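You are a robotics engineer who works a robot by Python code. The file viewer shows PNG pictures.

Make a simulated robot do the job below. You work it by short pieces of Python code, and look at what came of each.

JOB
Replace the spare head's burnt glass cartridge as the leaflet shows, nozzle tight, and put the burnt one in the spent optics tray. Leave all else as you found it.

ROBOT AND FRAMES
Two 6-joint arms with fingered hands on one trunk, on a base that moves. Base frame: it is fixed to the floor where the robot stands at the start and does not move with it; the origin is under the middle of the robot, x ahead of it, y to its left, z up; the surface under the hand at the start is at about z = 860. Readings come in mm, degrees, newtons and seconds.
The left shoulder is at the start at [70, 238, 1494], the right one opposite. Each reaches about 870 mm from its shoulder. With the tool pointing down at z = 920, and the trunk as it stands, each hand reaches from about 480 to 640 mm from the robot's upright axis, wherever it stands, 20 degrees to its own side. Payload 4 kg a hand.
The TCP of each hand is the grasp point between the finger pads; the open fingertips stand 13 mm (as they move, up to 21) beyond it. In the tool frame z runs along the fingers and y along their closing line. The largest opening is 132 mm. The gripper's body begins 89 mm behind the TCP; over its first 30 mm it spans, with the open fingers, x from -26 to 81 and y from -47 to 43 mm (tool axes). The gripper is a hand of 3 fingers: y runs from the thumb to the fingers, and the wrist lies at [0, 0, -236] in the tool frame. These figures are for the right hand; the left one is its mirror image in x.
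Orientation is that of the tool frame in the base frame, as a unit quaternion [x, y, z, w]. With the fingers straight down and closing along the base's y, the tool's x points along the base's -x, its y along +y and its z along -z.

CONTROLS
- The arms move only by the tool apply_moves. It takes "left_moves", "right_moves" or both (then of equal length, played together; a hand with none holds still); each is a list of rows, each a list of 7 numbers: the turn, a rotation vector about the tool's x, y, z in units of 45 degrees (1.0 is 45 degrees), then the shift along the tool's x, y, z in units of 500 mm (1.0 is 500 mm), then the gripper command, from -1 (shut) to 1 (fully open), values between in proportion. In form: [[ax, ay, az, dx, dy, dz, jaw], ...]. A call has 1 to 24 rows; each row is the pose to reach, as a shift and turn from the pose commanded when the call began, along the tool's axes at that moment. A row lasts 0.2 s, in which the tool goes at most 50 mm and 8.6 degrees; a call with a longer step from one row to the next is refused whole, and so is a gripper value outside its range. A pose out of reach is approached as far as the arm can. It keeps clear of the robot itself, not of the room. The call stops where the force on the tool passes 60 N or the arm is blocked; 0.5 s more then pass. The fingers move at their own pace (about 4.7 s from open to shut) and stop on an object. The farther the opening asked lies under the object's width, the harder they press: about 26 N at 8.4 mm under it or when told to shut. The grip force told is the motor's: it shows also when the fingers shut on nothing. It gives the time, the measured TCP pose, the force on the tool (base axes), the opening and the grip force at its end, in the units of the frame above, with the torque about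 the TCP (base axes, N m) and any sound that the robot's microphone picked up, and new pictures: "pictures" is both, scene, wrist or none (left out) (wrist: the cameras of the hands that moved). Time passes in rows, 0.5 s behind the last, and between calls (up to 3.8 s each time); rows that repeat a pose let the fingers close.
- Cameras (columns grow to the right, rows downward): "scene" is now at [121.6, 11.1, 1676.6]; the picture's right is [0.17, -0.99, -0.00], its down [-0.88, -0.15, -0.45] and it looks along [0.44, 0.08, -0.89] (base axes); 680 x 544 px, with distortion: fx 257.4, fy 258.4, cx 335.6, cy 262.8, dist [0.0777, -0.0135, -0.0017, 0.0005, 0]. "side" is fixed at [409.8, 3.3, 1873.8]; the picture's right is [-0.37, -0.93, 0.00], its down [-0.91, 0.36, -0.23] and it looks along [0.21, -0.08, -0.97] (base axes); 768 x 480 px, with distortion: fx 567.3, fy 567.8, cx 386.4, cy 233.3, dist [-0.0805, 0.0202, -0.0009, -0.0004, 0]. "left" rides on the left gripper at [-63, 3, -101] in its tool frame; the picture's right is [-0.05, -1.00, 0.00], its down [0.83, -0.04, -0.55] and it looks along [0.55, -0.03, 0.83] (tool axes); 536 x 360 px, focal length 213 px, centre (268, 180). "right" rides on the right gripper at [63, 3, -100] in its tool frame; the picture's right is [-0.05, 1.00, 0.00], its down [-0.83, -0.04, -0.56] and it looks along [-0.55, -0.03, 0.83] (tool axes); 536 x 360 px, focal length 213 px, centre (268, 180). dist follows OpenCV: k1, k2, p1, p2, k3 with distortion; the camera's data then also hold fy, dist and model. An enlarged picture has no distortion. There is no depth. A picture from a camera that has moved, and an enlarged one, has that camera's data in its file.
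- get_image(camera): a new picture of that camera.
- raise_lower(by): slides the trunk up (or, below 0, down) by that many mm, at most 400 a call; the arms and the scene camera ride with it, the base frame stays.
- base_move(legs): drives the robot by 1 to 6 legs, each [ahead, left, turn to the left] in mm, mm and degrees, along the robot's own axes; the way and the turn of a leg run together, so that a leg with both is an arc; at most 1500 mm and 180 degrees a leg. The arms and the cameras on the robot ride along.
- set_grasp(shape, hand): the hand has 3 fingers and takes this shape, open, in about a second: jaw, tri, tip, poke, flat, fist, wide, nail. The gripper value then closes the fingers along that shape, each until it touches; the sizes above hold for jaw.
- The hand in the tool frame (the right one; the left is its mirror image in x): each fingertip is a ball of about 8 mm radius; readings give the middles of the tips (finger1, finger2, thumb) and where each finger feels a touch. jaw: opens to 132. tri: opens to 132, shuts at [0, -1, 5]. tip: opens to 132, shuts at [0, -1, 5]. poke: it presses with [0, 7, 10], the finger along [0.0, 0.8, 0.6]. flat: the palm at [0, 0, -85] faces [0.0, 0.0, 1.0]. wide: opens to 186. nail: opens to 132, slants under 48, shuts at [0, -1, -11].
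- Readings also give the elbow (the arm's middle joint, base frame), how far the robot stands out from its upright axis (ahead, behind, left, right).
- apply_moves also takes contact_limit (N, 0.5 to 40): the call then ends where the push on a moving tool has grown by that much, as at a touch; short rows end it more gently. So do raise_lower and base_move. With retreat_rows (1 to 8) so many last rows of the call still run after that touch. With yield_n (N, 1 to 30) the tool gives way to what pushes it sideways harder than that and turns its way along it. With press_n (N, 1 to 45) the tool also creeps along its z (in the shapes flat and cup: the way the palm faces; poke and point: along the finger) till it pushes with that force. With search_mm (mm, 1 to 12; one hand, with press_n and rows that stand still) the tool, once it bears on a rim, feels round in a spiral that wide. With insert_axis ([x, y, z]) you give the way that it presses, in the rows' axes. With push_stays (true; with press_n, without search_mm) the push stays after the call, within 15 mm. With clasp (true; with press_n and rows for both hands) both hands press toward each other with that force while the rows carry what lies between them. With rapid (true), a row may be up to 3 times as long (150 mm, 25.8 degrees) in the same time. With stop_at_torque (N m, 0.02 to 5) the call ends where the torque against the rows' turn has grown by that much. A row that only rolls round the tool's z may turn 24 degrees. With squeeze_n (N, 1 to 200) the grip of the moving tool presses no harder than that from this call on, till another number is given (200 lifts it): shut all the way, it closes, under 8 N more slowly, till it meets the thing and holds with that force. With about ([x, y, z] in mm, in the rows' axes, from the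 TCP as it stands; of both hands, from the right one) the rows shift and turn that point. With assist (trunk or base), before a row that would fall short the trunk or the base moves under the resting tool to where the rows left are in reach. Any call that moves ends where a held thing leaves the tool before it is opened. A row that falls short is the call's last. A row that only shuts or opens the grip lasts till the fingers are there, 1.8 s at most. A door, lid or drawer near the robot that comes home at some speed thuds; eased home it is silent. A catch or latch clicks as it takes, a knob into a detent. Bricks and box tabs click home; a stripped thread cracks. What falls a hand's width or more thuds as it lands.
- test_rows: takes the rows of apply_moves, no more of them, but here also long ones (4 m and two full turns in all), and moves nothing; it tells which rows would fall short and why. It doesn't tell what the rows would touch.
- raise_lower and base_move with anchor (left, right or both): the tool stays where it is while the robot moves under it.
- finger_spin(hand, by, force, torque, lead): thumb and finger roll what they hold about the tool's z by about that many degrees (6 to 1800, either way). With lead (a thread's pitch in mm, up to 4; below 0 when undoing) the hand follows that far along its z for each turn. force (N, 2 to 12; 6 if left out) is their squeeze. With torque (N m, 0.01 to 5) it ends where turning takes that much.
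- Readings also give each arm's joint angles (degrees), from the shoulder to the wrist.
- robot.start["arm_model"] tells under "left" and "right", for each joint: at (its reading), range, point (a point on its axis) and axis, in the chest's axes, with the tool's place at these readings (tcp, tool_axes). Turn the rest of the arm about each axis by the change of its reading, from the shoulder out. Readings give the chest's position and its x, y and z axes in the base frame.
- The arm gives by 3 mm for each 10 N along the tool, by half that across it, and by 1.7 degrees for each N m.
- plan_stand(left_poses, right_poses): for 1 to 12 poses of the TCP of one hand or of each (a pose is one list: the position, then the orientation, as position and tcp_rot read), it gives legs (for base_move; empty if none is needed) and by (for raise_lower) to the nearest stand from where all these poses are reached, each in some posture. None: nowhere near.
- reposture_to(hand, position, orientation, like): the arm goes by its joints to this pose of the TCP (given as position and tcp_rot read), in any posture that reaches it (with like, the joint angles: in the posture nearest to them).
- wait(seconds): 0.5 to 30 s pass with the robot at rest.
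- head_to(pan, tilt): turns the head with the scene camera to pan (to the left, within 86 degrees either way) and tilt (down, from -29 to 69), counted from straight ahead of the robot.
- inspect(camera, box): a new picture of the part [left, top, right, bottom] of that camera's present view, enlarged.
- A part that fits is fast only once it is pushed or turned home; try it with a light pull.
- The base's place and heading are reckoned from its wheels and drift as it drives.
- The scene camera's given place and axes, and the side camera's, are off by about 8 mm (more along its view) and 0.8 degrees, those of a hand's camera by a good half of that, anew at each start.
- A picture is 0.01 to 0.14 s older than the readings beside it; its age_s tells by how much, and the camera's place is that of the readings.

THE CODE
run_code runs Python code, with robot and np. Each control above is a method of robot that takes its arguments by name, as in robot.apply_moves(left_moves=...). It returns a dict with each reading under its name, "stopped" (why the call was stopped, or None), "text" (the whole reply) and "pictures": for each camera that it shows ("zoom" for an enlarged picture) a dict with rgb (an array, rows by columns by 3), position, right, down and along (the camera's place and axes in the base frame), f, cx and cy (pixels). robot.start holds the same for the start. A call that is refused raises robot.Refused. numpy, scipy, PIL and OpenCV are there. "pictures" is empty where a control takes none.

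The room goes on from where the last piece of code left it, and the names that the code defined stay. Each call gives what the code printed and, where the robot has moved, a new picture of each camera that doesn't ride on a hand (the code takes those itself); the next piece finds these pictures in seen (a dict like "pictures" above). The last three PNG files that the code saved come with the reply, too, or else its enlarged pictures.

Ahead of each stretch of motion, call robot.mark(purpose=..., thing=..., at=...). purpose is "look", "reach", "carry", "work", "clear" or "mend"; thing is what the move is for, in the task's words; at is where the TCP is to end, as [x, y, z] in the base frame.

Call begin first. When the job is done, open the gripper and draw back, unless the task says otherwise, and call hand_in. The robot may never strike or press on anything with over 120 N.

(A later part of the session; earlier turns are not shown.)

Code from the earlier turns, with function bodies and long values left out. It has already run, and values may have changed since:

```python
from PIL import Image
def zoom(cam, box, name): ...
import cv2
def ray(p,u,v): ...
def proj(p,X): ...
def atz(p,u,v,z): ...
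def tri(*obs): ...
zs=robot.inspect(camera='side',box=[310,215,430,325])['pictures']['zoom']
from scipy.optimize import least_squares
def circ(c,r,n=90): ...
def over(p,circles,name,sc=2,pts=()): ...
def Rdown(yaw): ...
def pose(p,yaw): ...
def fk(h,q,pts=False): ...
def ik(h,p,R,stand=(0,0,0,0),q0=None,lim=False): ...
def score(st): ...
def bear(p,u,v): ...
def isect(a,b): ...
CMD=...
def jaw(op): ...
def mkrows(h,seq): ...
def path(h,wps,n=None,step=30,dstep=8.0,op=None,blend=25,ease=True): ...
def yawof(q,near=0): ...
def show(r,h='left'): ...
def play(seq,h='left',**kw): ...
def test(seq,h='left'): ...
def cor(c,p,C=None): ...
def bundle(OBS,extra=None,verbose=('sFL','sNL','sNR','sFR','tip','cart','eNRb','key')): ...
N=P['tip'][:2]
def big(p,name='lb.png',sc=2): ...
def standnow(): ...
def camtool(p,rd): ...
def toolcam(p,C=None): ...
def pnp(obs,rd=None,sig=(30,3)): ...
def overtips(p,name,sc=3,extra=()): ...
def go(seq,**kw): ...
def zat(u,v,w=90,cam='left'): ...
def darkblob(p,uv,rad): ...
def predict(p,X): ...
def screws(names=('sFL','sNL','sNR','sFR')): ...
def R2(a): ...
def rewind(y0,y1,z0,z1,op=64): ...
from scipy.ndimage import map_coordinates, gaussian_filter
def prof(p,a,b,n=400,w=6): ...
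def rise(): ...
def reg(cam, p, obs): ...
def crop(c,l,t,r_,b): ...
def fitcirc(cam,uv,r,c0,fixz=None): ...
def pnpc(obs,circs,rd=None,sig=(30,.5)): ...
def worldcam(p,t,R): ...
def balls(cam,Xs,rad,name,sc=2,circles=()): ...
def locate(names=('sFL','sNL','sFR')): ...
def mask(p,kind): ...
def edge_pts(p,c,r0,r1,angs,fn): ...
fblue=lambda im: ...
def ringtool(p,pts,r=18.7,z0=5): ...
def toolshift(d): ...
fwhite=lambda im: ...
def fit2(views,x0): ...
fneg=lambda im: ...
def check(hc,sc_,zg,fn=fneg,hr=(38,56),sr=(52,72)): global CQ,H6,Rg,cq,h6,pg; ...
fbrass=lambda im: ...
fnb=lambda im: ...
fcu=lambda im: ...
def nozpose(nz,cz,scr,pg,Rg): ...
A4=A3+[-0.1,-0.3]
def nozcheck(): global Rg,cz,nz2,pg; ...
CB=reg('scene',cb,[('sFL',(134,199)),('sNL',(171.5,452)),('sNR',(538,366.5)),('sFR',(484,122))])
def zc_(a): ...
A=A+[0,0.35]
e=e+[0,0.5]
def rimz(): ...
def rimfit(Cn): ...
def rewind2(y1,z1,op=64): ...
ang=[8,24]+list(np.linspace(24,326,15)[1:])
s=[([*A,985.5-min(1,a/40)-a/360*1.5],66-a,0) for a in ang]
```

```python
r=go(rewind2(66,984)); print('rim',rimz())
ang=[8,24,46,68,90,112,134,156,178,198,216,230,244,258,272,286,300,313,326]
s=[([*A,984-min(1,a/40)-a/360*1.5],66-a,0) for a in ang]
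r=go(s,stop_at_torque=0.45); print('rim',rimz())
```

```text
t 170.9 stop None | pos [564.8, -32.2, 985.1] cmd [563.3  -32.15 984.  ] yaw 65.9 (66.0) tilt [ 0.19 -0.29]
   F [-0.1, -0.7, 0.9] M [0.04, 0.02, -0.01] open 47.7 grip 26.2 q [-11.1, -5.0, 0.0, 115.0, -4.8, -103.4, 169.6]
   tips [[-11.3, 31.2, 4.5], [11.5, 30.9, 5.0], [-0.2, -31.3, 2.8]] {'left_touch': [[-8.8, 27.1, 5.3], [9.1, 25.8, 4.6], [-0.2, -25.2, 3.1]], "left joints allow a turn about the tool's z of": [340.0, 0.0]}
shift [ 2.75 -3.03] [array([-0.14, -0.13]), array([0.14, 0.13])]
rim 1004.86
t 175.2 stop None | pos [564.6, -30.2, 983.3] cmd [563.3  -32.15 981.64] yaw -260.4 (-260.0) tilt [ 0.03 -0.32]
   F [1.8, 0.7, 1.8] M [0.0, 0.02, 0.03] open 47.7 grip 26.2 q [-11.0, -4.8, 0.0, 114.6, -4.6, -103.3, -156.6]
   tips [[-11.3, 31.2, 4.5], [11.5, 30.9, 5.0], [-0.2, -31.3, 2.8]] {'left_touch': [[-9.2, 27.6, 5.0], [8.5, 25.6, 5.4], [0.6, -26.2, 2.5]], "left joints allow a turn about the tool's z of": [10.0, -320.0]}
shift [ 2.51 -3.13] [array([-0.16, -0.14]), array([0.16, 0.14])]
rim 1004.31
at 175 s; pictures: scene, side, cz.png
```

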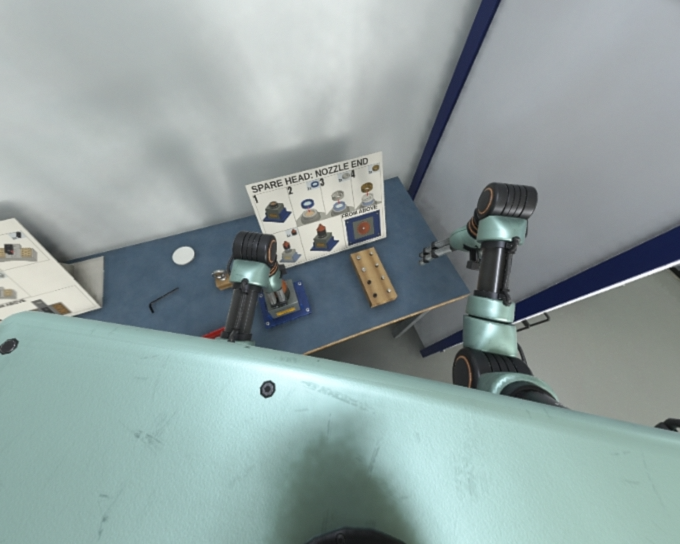

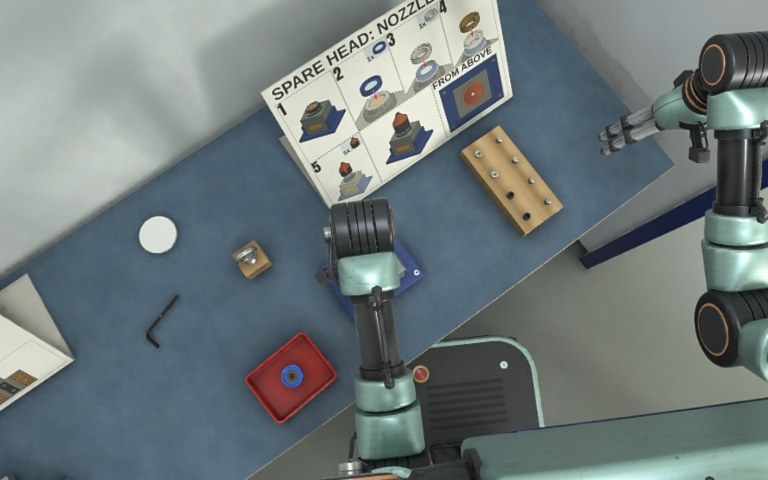

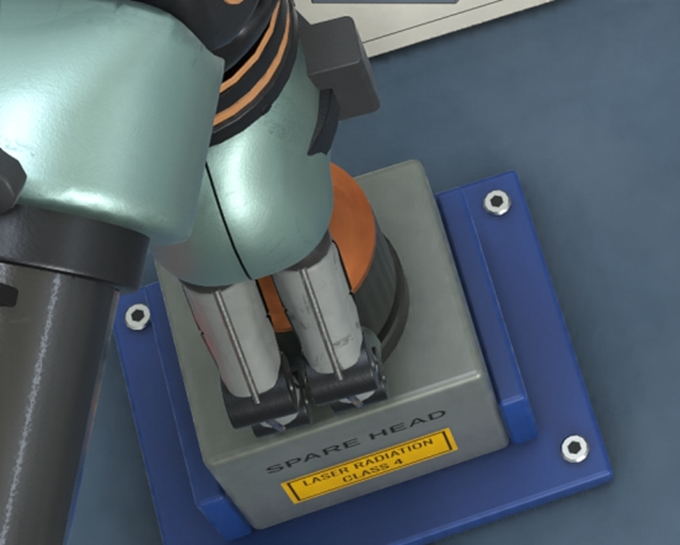

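```python
r=go(rewind2(-25,983)); print('rim',rimz())
ang=[5]+list(np.linspace(5,232,24)[1:])
s=[([*A,983-min(.5,a/40)-a/360*1.5],-25-a,0) for a in ang]
r=go(s,stop_at_torque=0.45); print('rim',rimz()); print(r['text'])
n1=zoom('left',[185,100,345,207],'n1.png')
```

```text
t 179.9 stop None | pos [564.2, -30.2, 983.7] cmd [563.3  -32.15 983.  ] yaw -25.0 (-25.0) tilt [ 0.29 -0.3 ]
   F [-0.5, -0.9, -0.2] M [0.06, -0.04, 0.03] open 47.7 grip 25.9 q [-11.1, -4.7, 0.0, 114.8, -4.4, -103.2, 79.0]
   tips [[-11.4, 30.9, 5.5], [11.5, 30.9, 5.0], [0.0, -32.1, 3.7]] {'left_touch': [[-9.7, 26.4, 5.9], [8.7, 27.4, 4.9], [0.2, -27.2, 4.0]], "left joints allow a turn about the tool's z of": [250.0, -90.0]}
shift [ 2.98 -2.66] [array([-0.17, -0.1 ]), array([0.17, 0.1 ])]
rim 1003.39
t 182.9 stop stopped in row 13 (left hand): the torque grew by the amount asked; the commanded pose is now the measured one | pos [560.7, -34.0, 981.7] cmd [563.3  -32.15 981.53] yaw -133.8 (-257.0) tilt [-0.44 -0.44]
   F [-4.9, -2.8, -0.1] M [-0.05, -0.01, -0.23] open 46.6 grip 25.8 q [-10.9, -5.0, 0.0, 114.4, -4.5, -103.7, -30.1]
   tips [[-11.5, 29.3, 5.3], [11.5, 30.9, 5.0], [-0.1, -33.2, 4.6]] {'left_touch': [[-10.0, 23.7, 5.1], [11.2, 26.2, 4.4], [1.4, -26.8, 3.8]], "left joints allow a turn about the tool's z of": [140.0, -200.0], 'stopped in row 13 (left hand)': 'the torque grew by the amount asked; the commanded pose is now the measured one'}
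shift [ 1.98 -3.27] [array([-0.19, -0.17]), array([0.19, 0.17])]
rim 1003.11
time_s: 182.9
left_position: [560.7, -34.0, 981.7]
left_tcp_rot: [0.92, 0.392, -0.005, 0.002]
left_contact_force: [-4.9, -2.8, -0.1]
left_moment: [-0.05, -0.01, -0.23]
left_opening: 46.6
left_finger_force: 25.8
left_shape: jaw
left_fingertips: [[-11.5, 29.3, 5.3], [11.5, 30.9, 5.0], [-0.1, -33.2, 4.6]]
left_touch: [[-10.0, 23.7, 5.1], [11.2, 26.2, 4.4], [1.4, -26.8, 3.8]]
left_joint angles: [-10.9, -5.0, 0.0, 114.4, -4.5, -103.7, -30.1]
left_elbow: [257.6, 46.6, 1174.6]
right_position: [567.6, -510.1, 1062.2]
right_tcp_rot: [0.137, 0.991, 0.0, 0.0]
right_contact_force: [0.4, 0.0, 0.6]
right_moment: [-0.04, 0.03, 0.0]
right_opening: 131.5
right_finger_force: 0.0
right_shape: jaw
right_fingertips: [[12.8, 74.1, 5.2], [-11.6, 74.3, 5.0], [0.5, -75.0, 3.4]]
right_joint angles: [16.2, 0.5, 0.0, 98.5, 0.6, -114.7, -89.9]
right_elbow: [276.4, -431.6, 1194.4]
left joints allow a turn about the tool's z of: [140.0, -200.0]
trunk travel left (down, up): [-940.0, 0.0]
robot x, y, heading: [159.6, -149.2, -15.7]
stands out: [527.0, 271.0, 296.0, 327.0]
chest position: [164.3, -147.8, 1494.4]
chest axes: [[0.9623, -0.2721, -0.0012], [0.2721, 0.9623, 0.0006], [0.001, -0.0009, 1.0]]
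head pan, tilt: [9.7, 63.1]
stopped in row 13 (left hand): the torque grew by the amount asked; the commanded pose is now the measured one
n1.png (360, 536, 3) {'position': array([ 521.5,  -80.6, 1084.4]), 'right': array([-0.76,  0.65, -0.  ]), 'down': array([0.55, 0.63, 0.55]), 'along': array([ 0.36,  0.41, -0.84]), 'f': 715.0, 'cx': 278.1, 'cy': 268.8, 'age_s': 0.11}
at 183 s; pictures: scene, side, cz.png, n1.png
```

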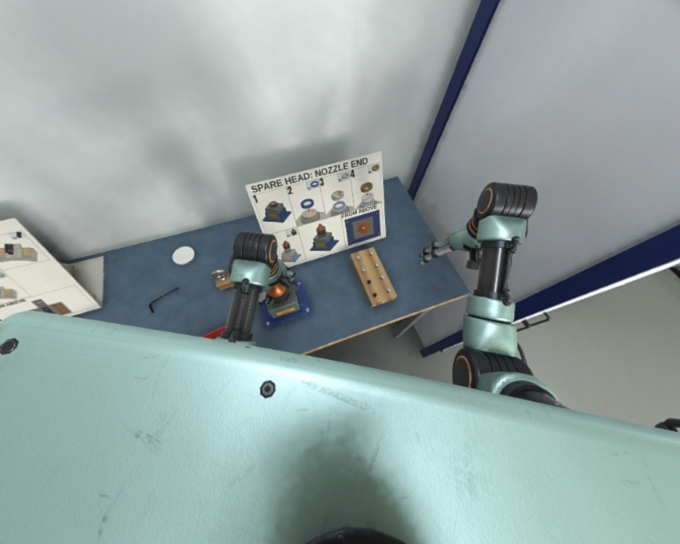

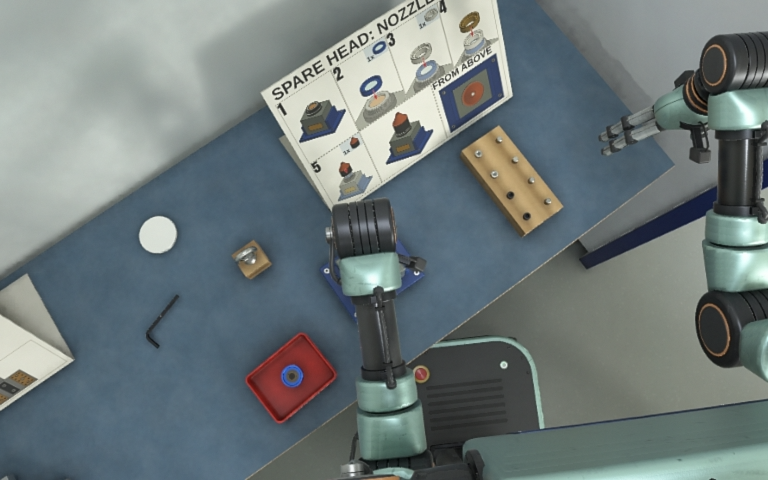

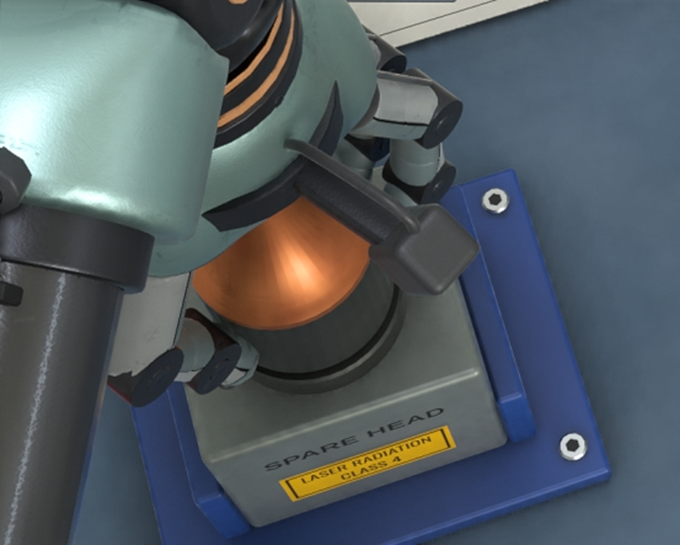

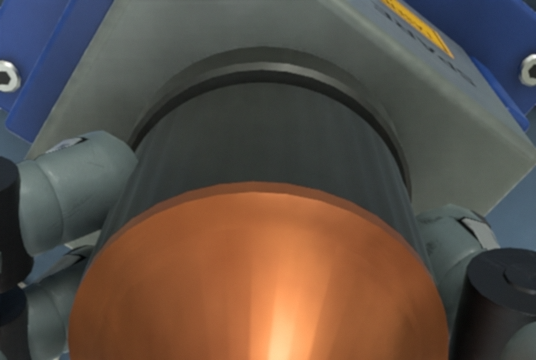

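```python
p0=np.array([560.2,-35.0,981.3]); CMD['left']=[p0,-133.8,0]
e=A-p0[:2]
s=[([*(A-R2(-a)@e),981.3],-133.8-a,0) for a in (1,2,3,4,5,6)]
r=go(s,stop_at_torque=1.4); print('rim',rimz())
n2=zoom('left',[185,100,345,207],'n1.png')
print([l for l in r['text'].split('\n') if 'sound' in l or 'hear' in l or 'micro' in l])
```

```text
t 184.3 stop None | pos [560.6, -33.8, 981.8] cmd [559.92 -34.66 981.3 ] yaw -138.1 (-139.8) tilt [-0.26 -0.59]
   F [-5.0, -2.5, -0.7] M [0.02, 0.01, 0.77] open 46.6 grip 25.8 q [-11.0, -5.0, 0.0, 114.5, -4.5, -103.5, -34.4]
   tips [[-11.5, 29.3, 5.3], [11.5, 30.9, 5.0], [-0.1, -33.2, 4.6]] {'left_touch': [[-9.7, 24.7, 5.6], [10.9, 25.9, 5.7], [1.5, -27.3, 4.1]], "left joints allow a turn about the tool's z of": [130.0, -200.0]}
shift [ 2.55 -2.82] [array([-0.11, -0.09]), array([0.11, 0.09])]
rim 1003.09
n1.png (360, 536, 3) {'position': array([ 517.6,  -76.8, 1083.6]), 'right': array([-0.7 ,  0.71, -0.  ]), 'down': array([0.59, 0.59, 0.55]), 'along': array([ 0.39,  0.39, -0.84]), 'f': 715.0, 'cx': 278.1, 'cy': 268.8, 'age_s': 0.107}
[]
at 184 s; pictures: scene, side, cz.png, n1.png
```

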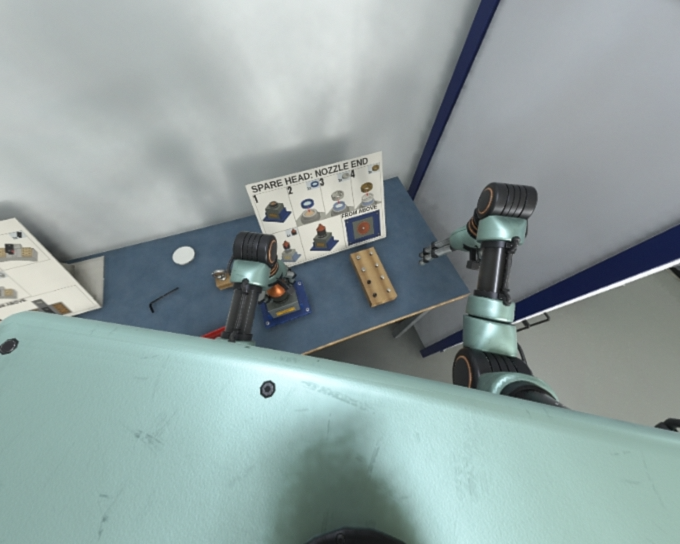

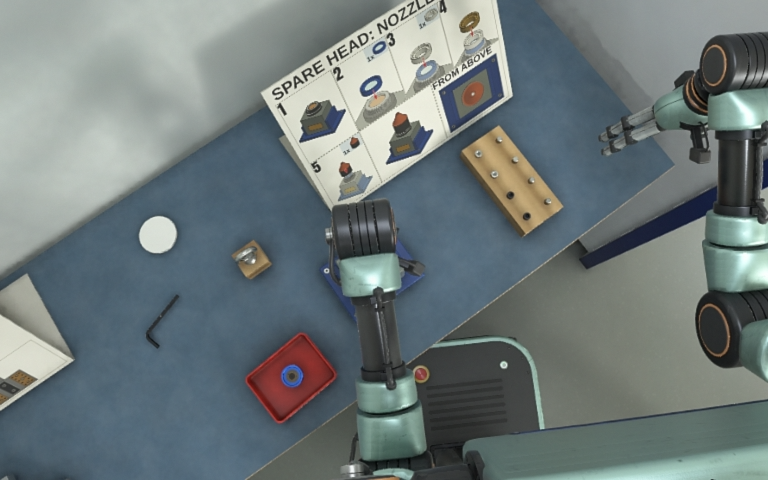

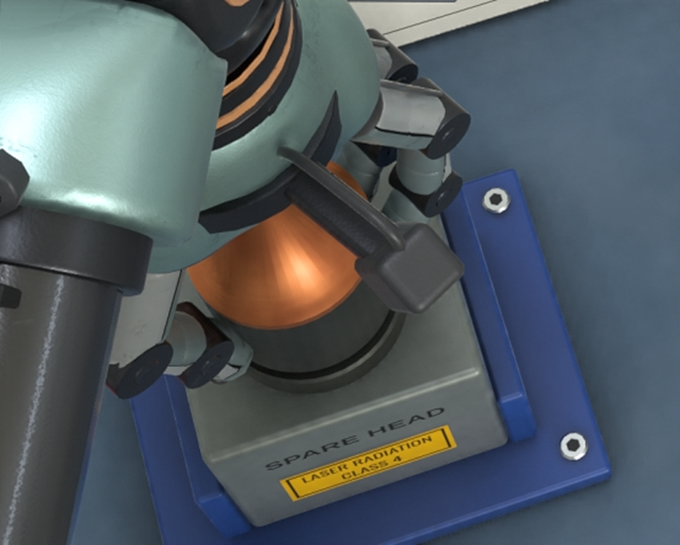

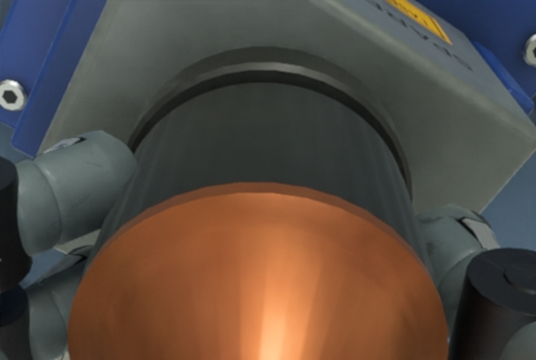

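```python
s=[([*(A-R2(-a)@e),981.3],-133.8-a,0) for a in (7,8,9,10,11)]
r=go(s,stop_at_torque=0.7); print('rim',rimz())
n3=zoom('left',[185,100,345,207],'n1.png')
def enh(p):
    g=cv2.cvtColor(p['rgb'],cv2.COLOR_RGB2GRAY).astype(float); g=gaussian_filter(g,1.2)-gaussian_filter(g,10)
    return cv2.resize(np.clip(128+g*25,0,255).astype(np.uint8)[70:230,110:430],None,fx=3,fy=2)
Image.fromarray(np.vstack([enh(p) for p in (n1,n2,n3)])).save('o1.png')
```

```text
t 185.7 stop None | pos [559.6, -33.8, 982.2] cmd [559.71 -34.36 981.3 ] yaw -142.7 (-144.8) tilt [-0.32 -0.47]
   F [-7.5, -4.0, 1.6] M [-0.05, 0.0, 1.11] open 46.7 grip 25.9 q [-10.9, -4.9, 0.0, 114.4, -4.4, -103.6, -38.9]
   tips [[-11.5, 29.3, 5.3], [11.5, 30.9, 5.0], [-0.1, -33.2, 4.6]] {'left_touch': [[-9.3, 24.7, 4.8], [10.3, 26.8, 4.4], [1.9, -26.2, 4.1]], "left joints allow a turn about the tool's z of": [130.0, -210.0]}
shift [ 2.41 -2.5 ] [array([-0.13, -0.08]), array([0.13, 0.08])]
rim 1002.95
n1.png (360, 536, 3) {'position': array([ 511.9,  -74.8, 1083.8]), 'right': array([-0.65,  0.76, -0.  ]), 'down': array([0.64, 0.54, 0.55]), 'along': array([ 0.42,  0.35, -0.84]), 'f': 715.0, 'cx': 278.1, 'cy': 268.8, 'age_s': 0.127}
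at 186 s; pictures: scene, side, cz.png, n1.png, o1.png
```

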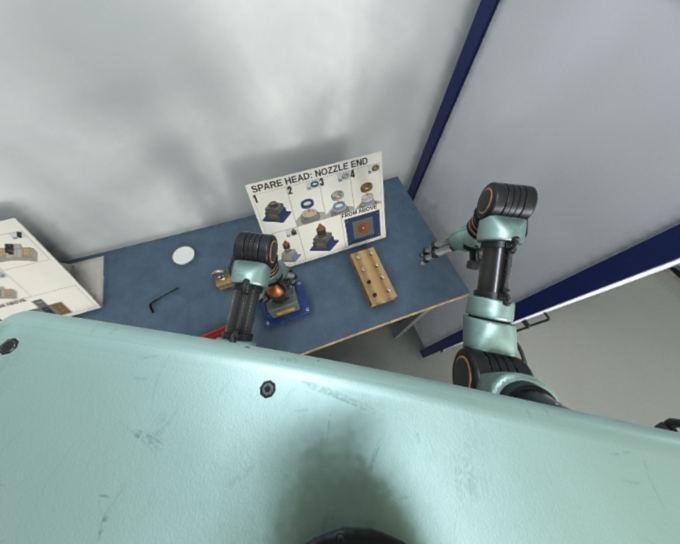

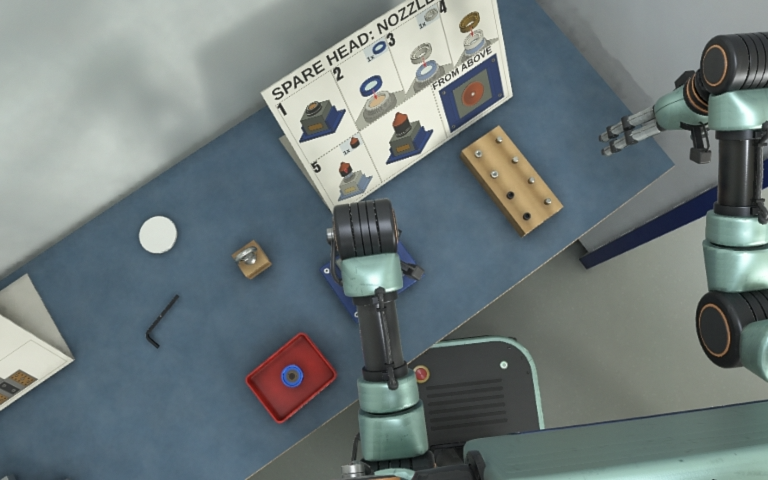

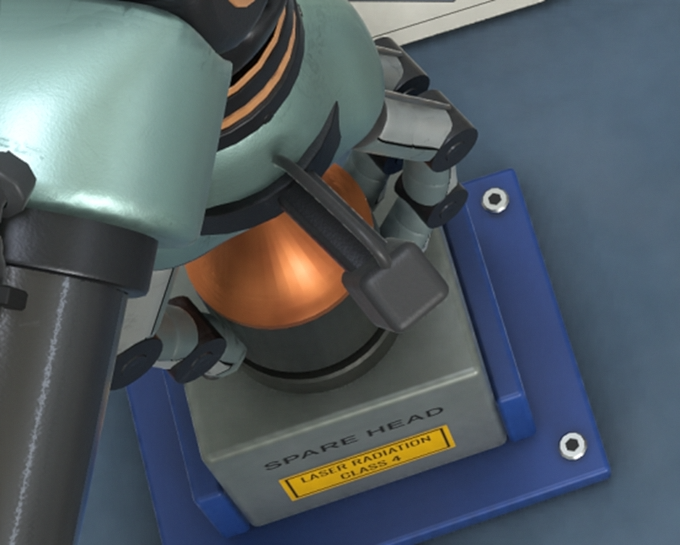

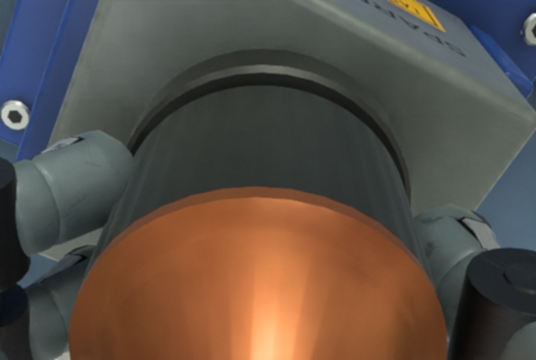

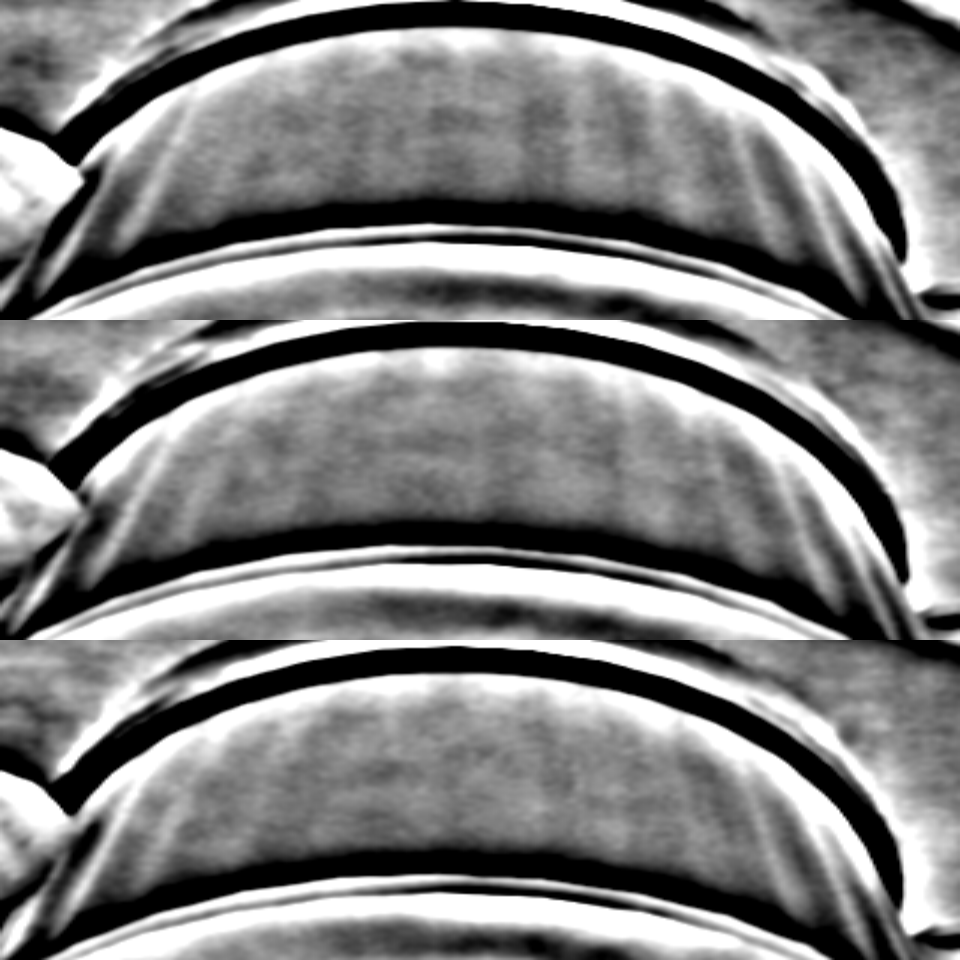

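```python
robot.mark(purpose='clear',thing='nozzle',at=[480,85,1040])
r=play([(CMD['left'][0],CMD['left'][1],80)])
s=path('left',[([*A,1044],-105),([535,35,1044],-82),([480,85,1044],-70)],step=18,blend=[14,25],op=132)
print([(np.round(a[0]),round(a[1])) for a in s])
r=go(s)
f1=zoom('scene',[250,262,315,320],'f1.png')
f2=zoom('side',[120,190,440,440],'f2.png')
f3=robot.inspect(camera='side',box=[310,215,430,325])['pictures']['zoom']
print('rim',rimz())
Image.fromarray(np.hstack([zs['rgb'][:,140:640],f3['rgb'][:,140:640]])).save('f3.png')
Image.fromarray(f2['rgb']).save('f2.png')
```

```text
t 188.0 stop None | pos [559.6, -33.8, 982.0] cmd [559.71 -34.36 981.3 ] yaw -141.5 (-144.8) tilt [-0.54 -0.55]
   F [0.0, 0.7, -0.6] M [0.03, -0.03, 0.02] open 79.2 grip 0.0 q [-11.1, -5.2, 0.0, 114.7, -4.6, -103.7, -37.8]
   tips [[-12.3, 46.7, 4.7], [11.6, 47.3, 5.6], [0.5, -48.2, 3.8]] {'left_mean force': [-0.45, -0.01, -0.01], 'left hand out of reach, approached as far as the arm can': "row 1 (row 1: the arm can't take that pose from this posture; short by 0.0 mm and 3.0 degrees)", "left joints allow a turn about the tool's z of": [130.0, -210.0]}
[(array([560., -34., 985.]), -142), (array([560., -34., 994.]), -137), (array([ 561.,  -33., 1006.]), -129), (array([ 562.,  -33., 1019.]), -121), (array([ 563.,  -33., 1031.]), -113), (array([ 561.,  -28., 1042.]), -105), (array([ 555.,  -13., 1044.]), -98), (array([ 548.,    4., 1044.]), -93), (array([ 541.,   20., 1044.]), -87), (array([ 531.,   35., 1044.]), -82), (array([ 520.,   49., 1044.]), -79), (array([ 506.,   61., 1044.]), -76), (array([ 493.,   73., 1044.]), -73), (array([ 484.,   81., 1044.]), -71), (array([ 480.,   85., 1044.]), -70)]
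t 191.4 stop None | pos [476.2, 84.2, 1046.0] cmd [ 480.   85. 1044.] yaw -66.7 (-70.0) tilt [-0.06 -0.92]
   F [-0.8, -0.2, 0.6] M [0.0, -0.02, 0.0] open 130.2 grip 0.1 q [-35.8, 44.0, 0.0, 138.9, 35.0, -92.7, 70.7]
   tips [[-10.9, 74.1, 5.0], [11.5, 74.1, 5.7], [0.2, -74.8, 3.9]] {"left joints allow a turn about the tool's z of": [240.0, -100.0]}
f1.png (545, 680, 3) {'position': array([ 280.9, -165.7, 1676.8]), 'right': array([-0.11, -0.99,  0.  ]), 'down': array([-0.89,  0.09, -0.45]), 'along': array([ 0.45, -0.05, -0.89]), 'f': 2436.3, 'cx': 839.1, 'cy': 7.3, 'age_s': 0.113}
f2.png (480, 768, 3) {'position': array([ 409.8,    3.3, 1873.8]), 'right': array([-0.37, -0.93,  0.  ]), 'down': array([-0.91,  0.36, -0.23]), 'along': array([ 0.21, -0.08, -0.97]), 'f': 1061.8, 'cx': 589.4, 'cy': 82.1, 'age_s': 0.125}
shift [ 2.28 -2.82] [array([-0.14, -0.14]), array([0.14, 0.14])]
rim 1003.25
at 191 s; pictures: scene, side, cz.png, f3.png, f2.png
```

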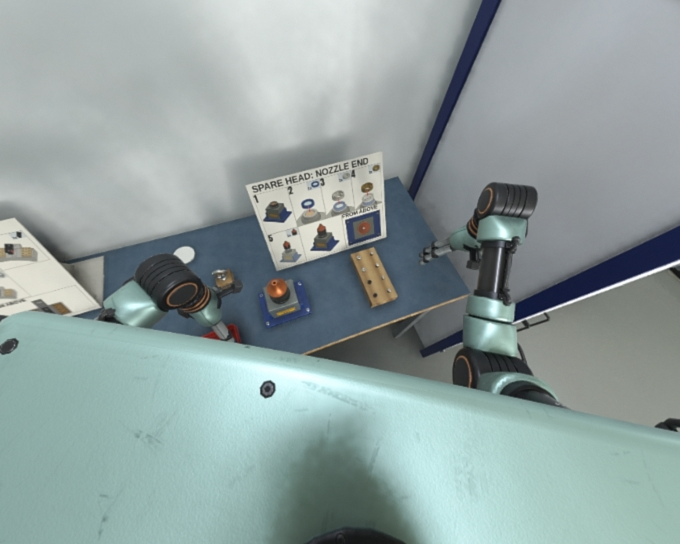

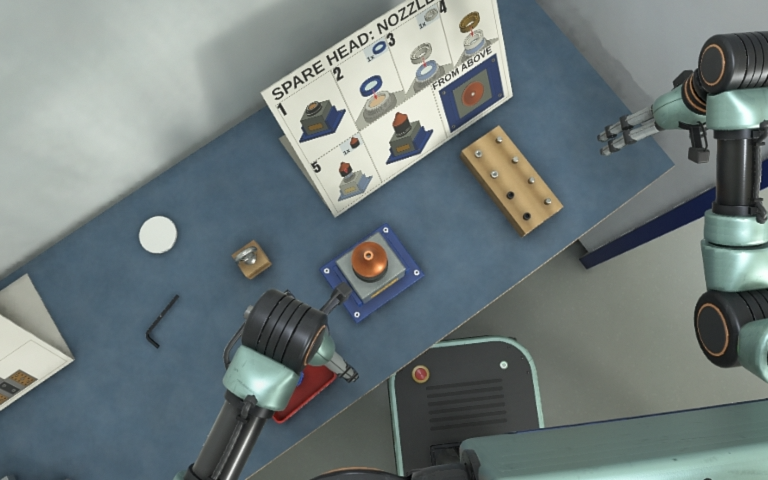

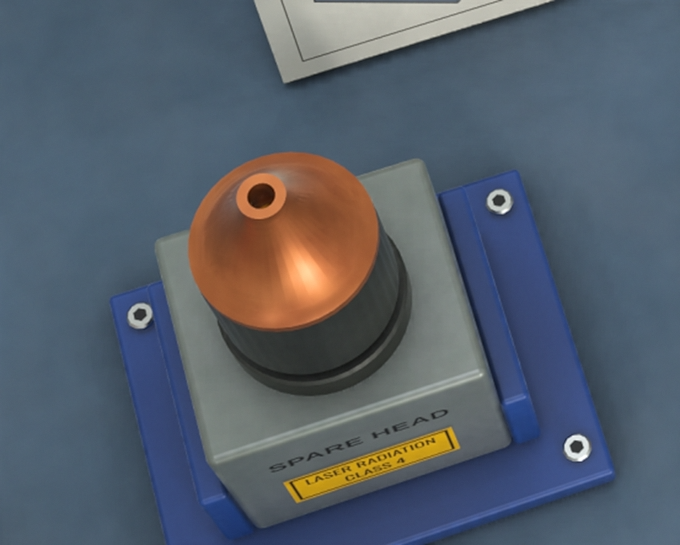

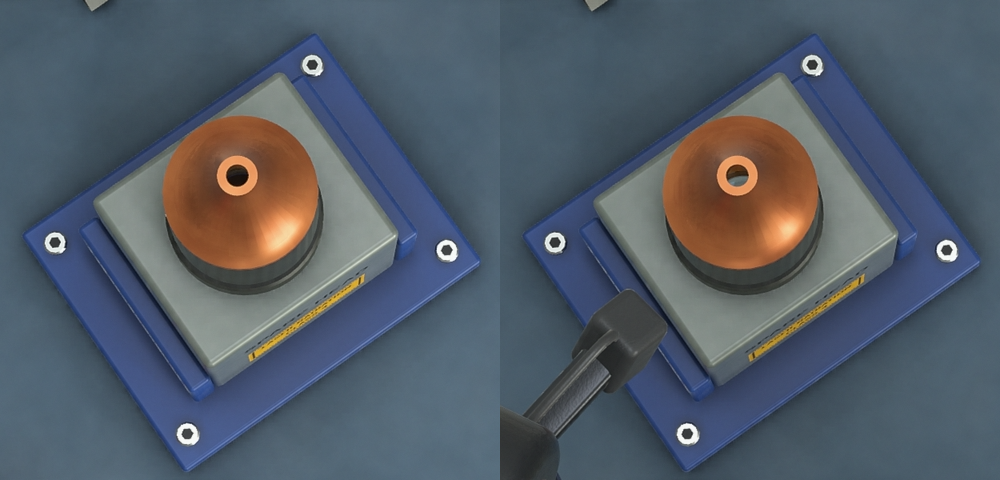

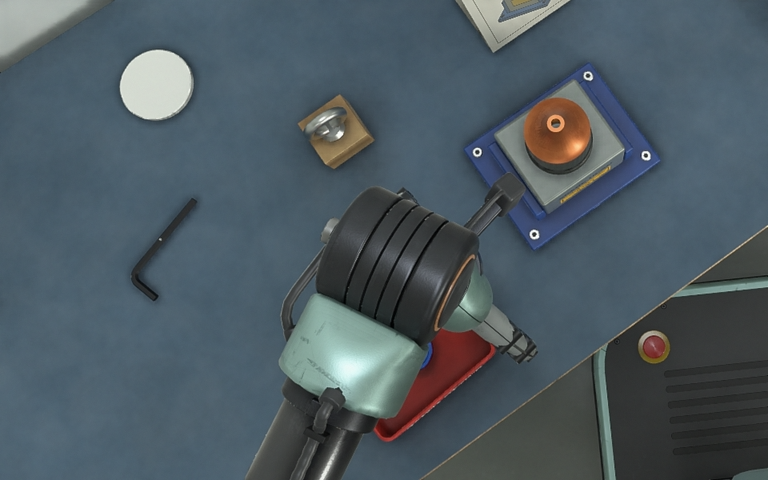

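Request:
hand_in()

```text
Handed in.
```

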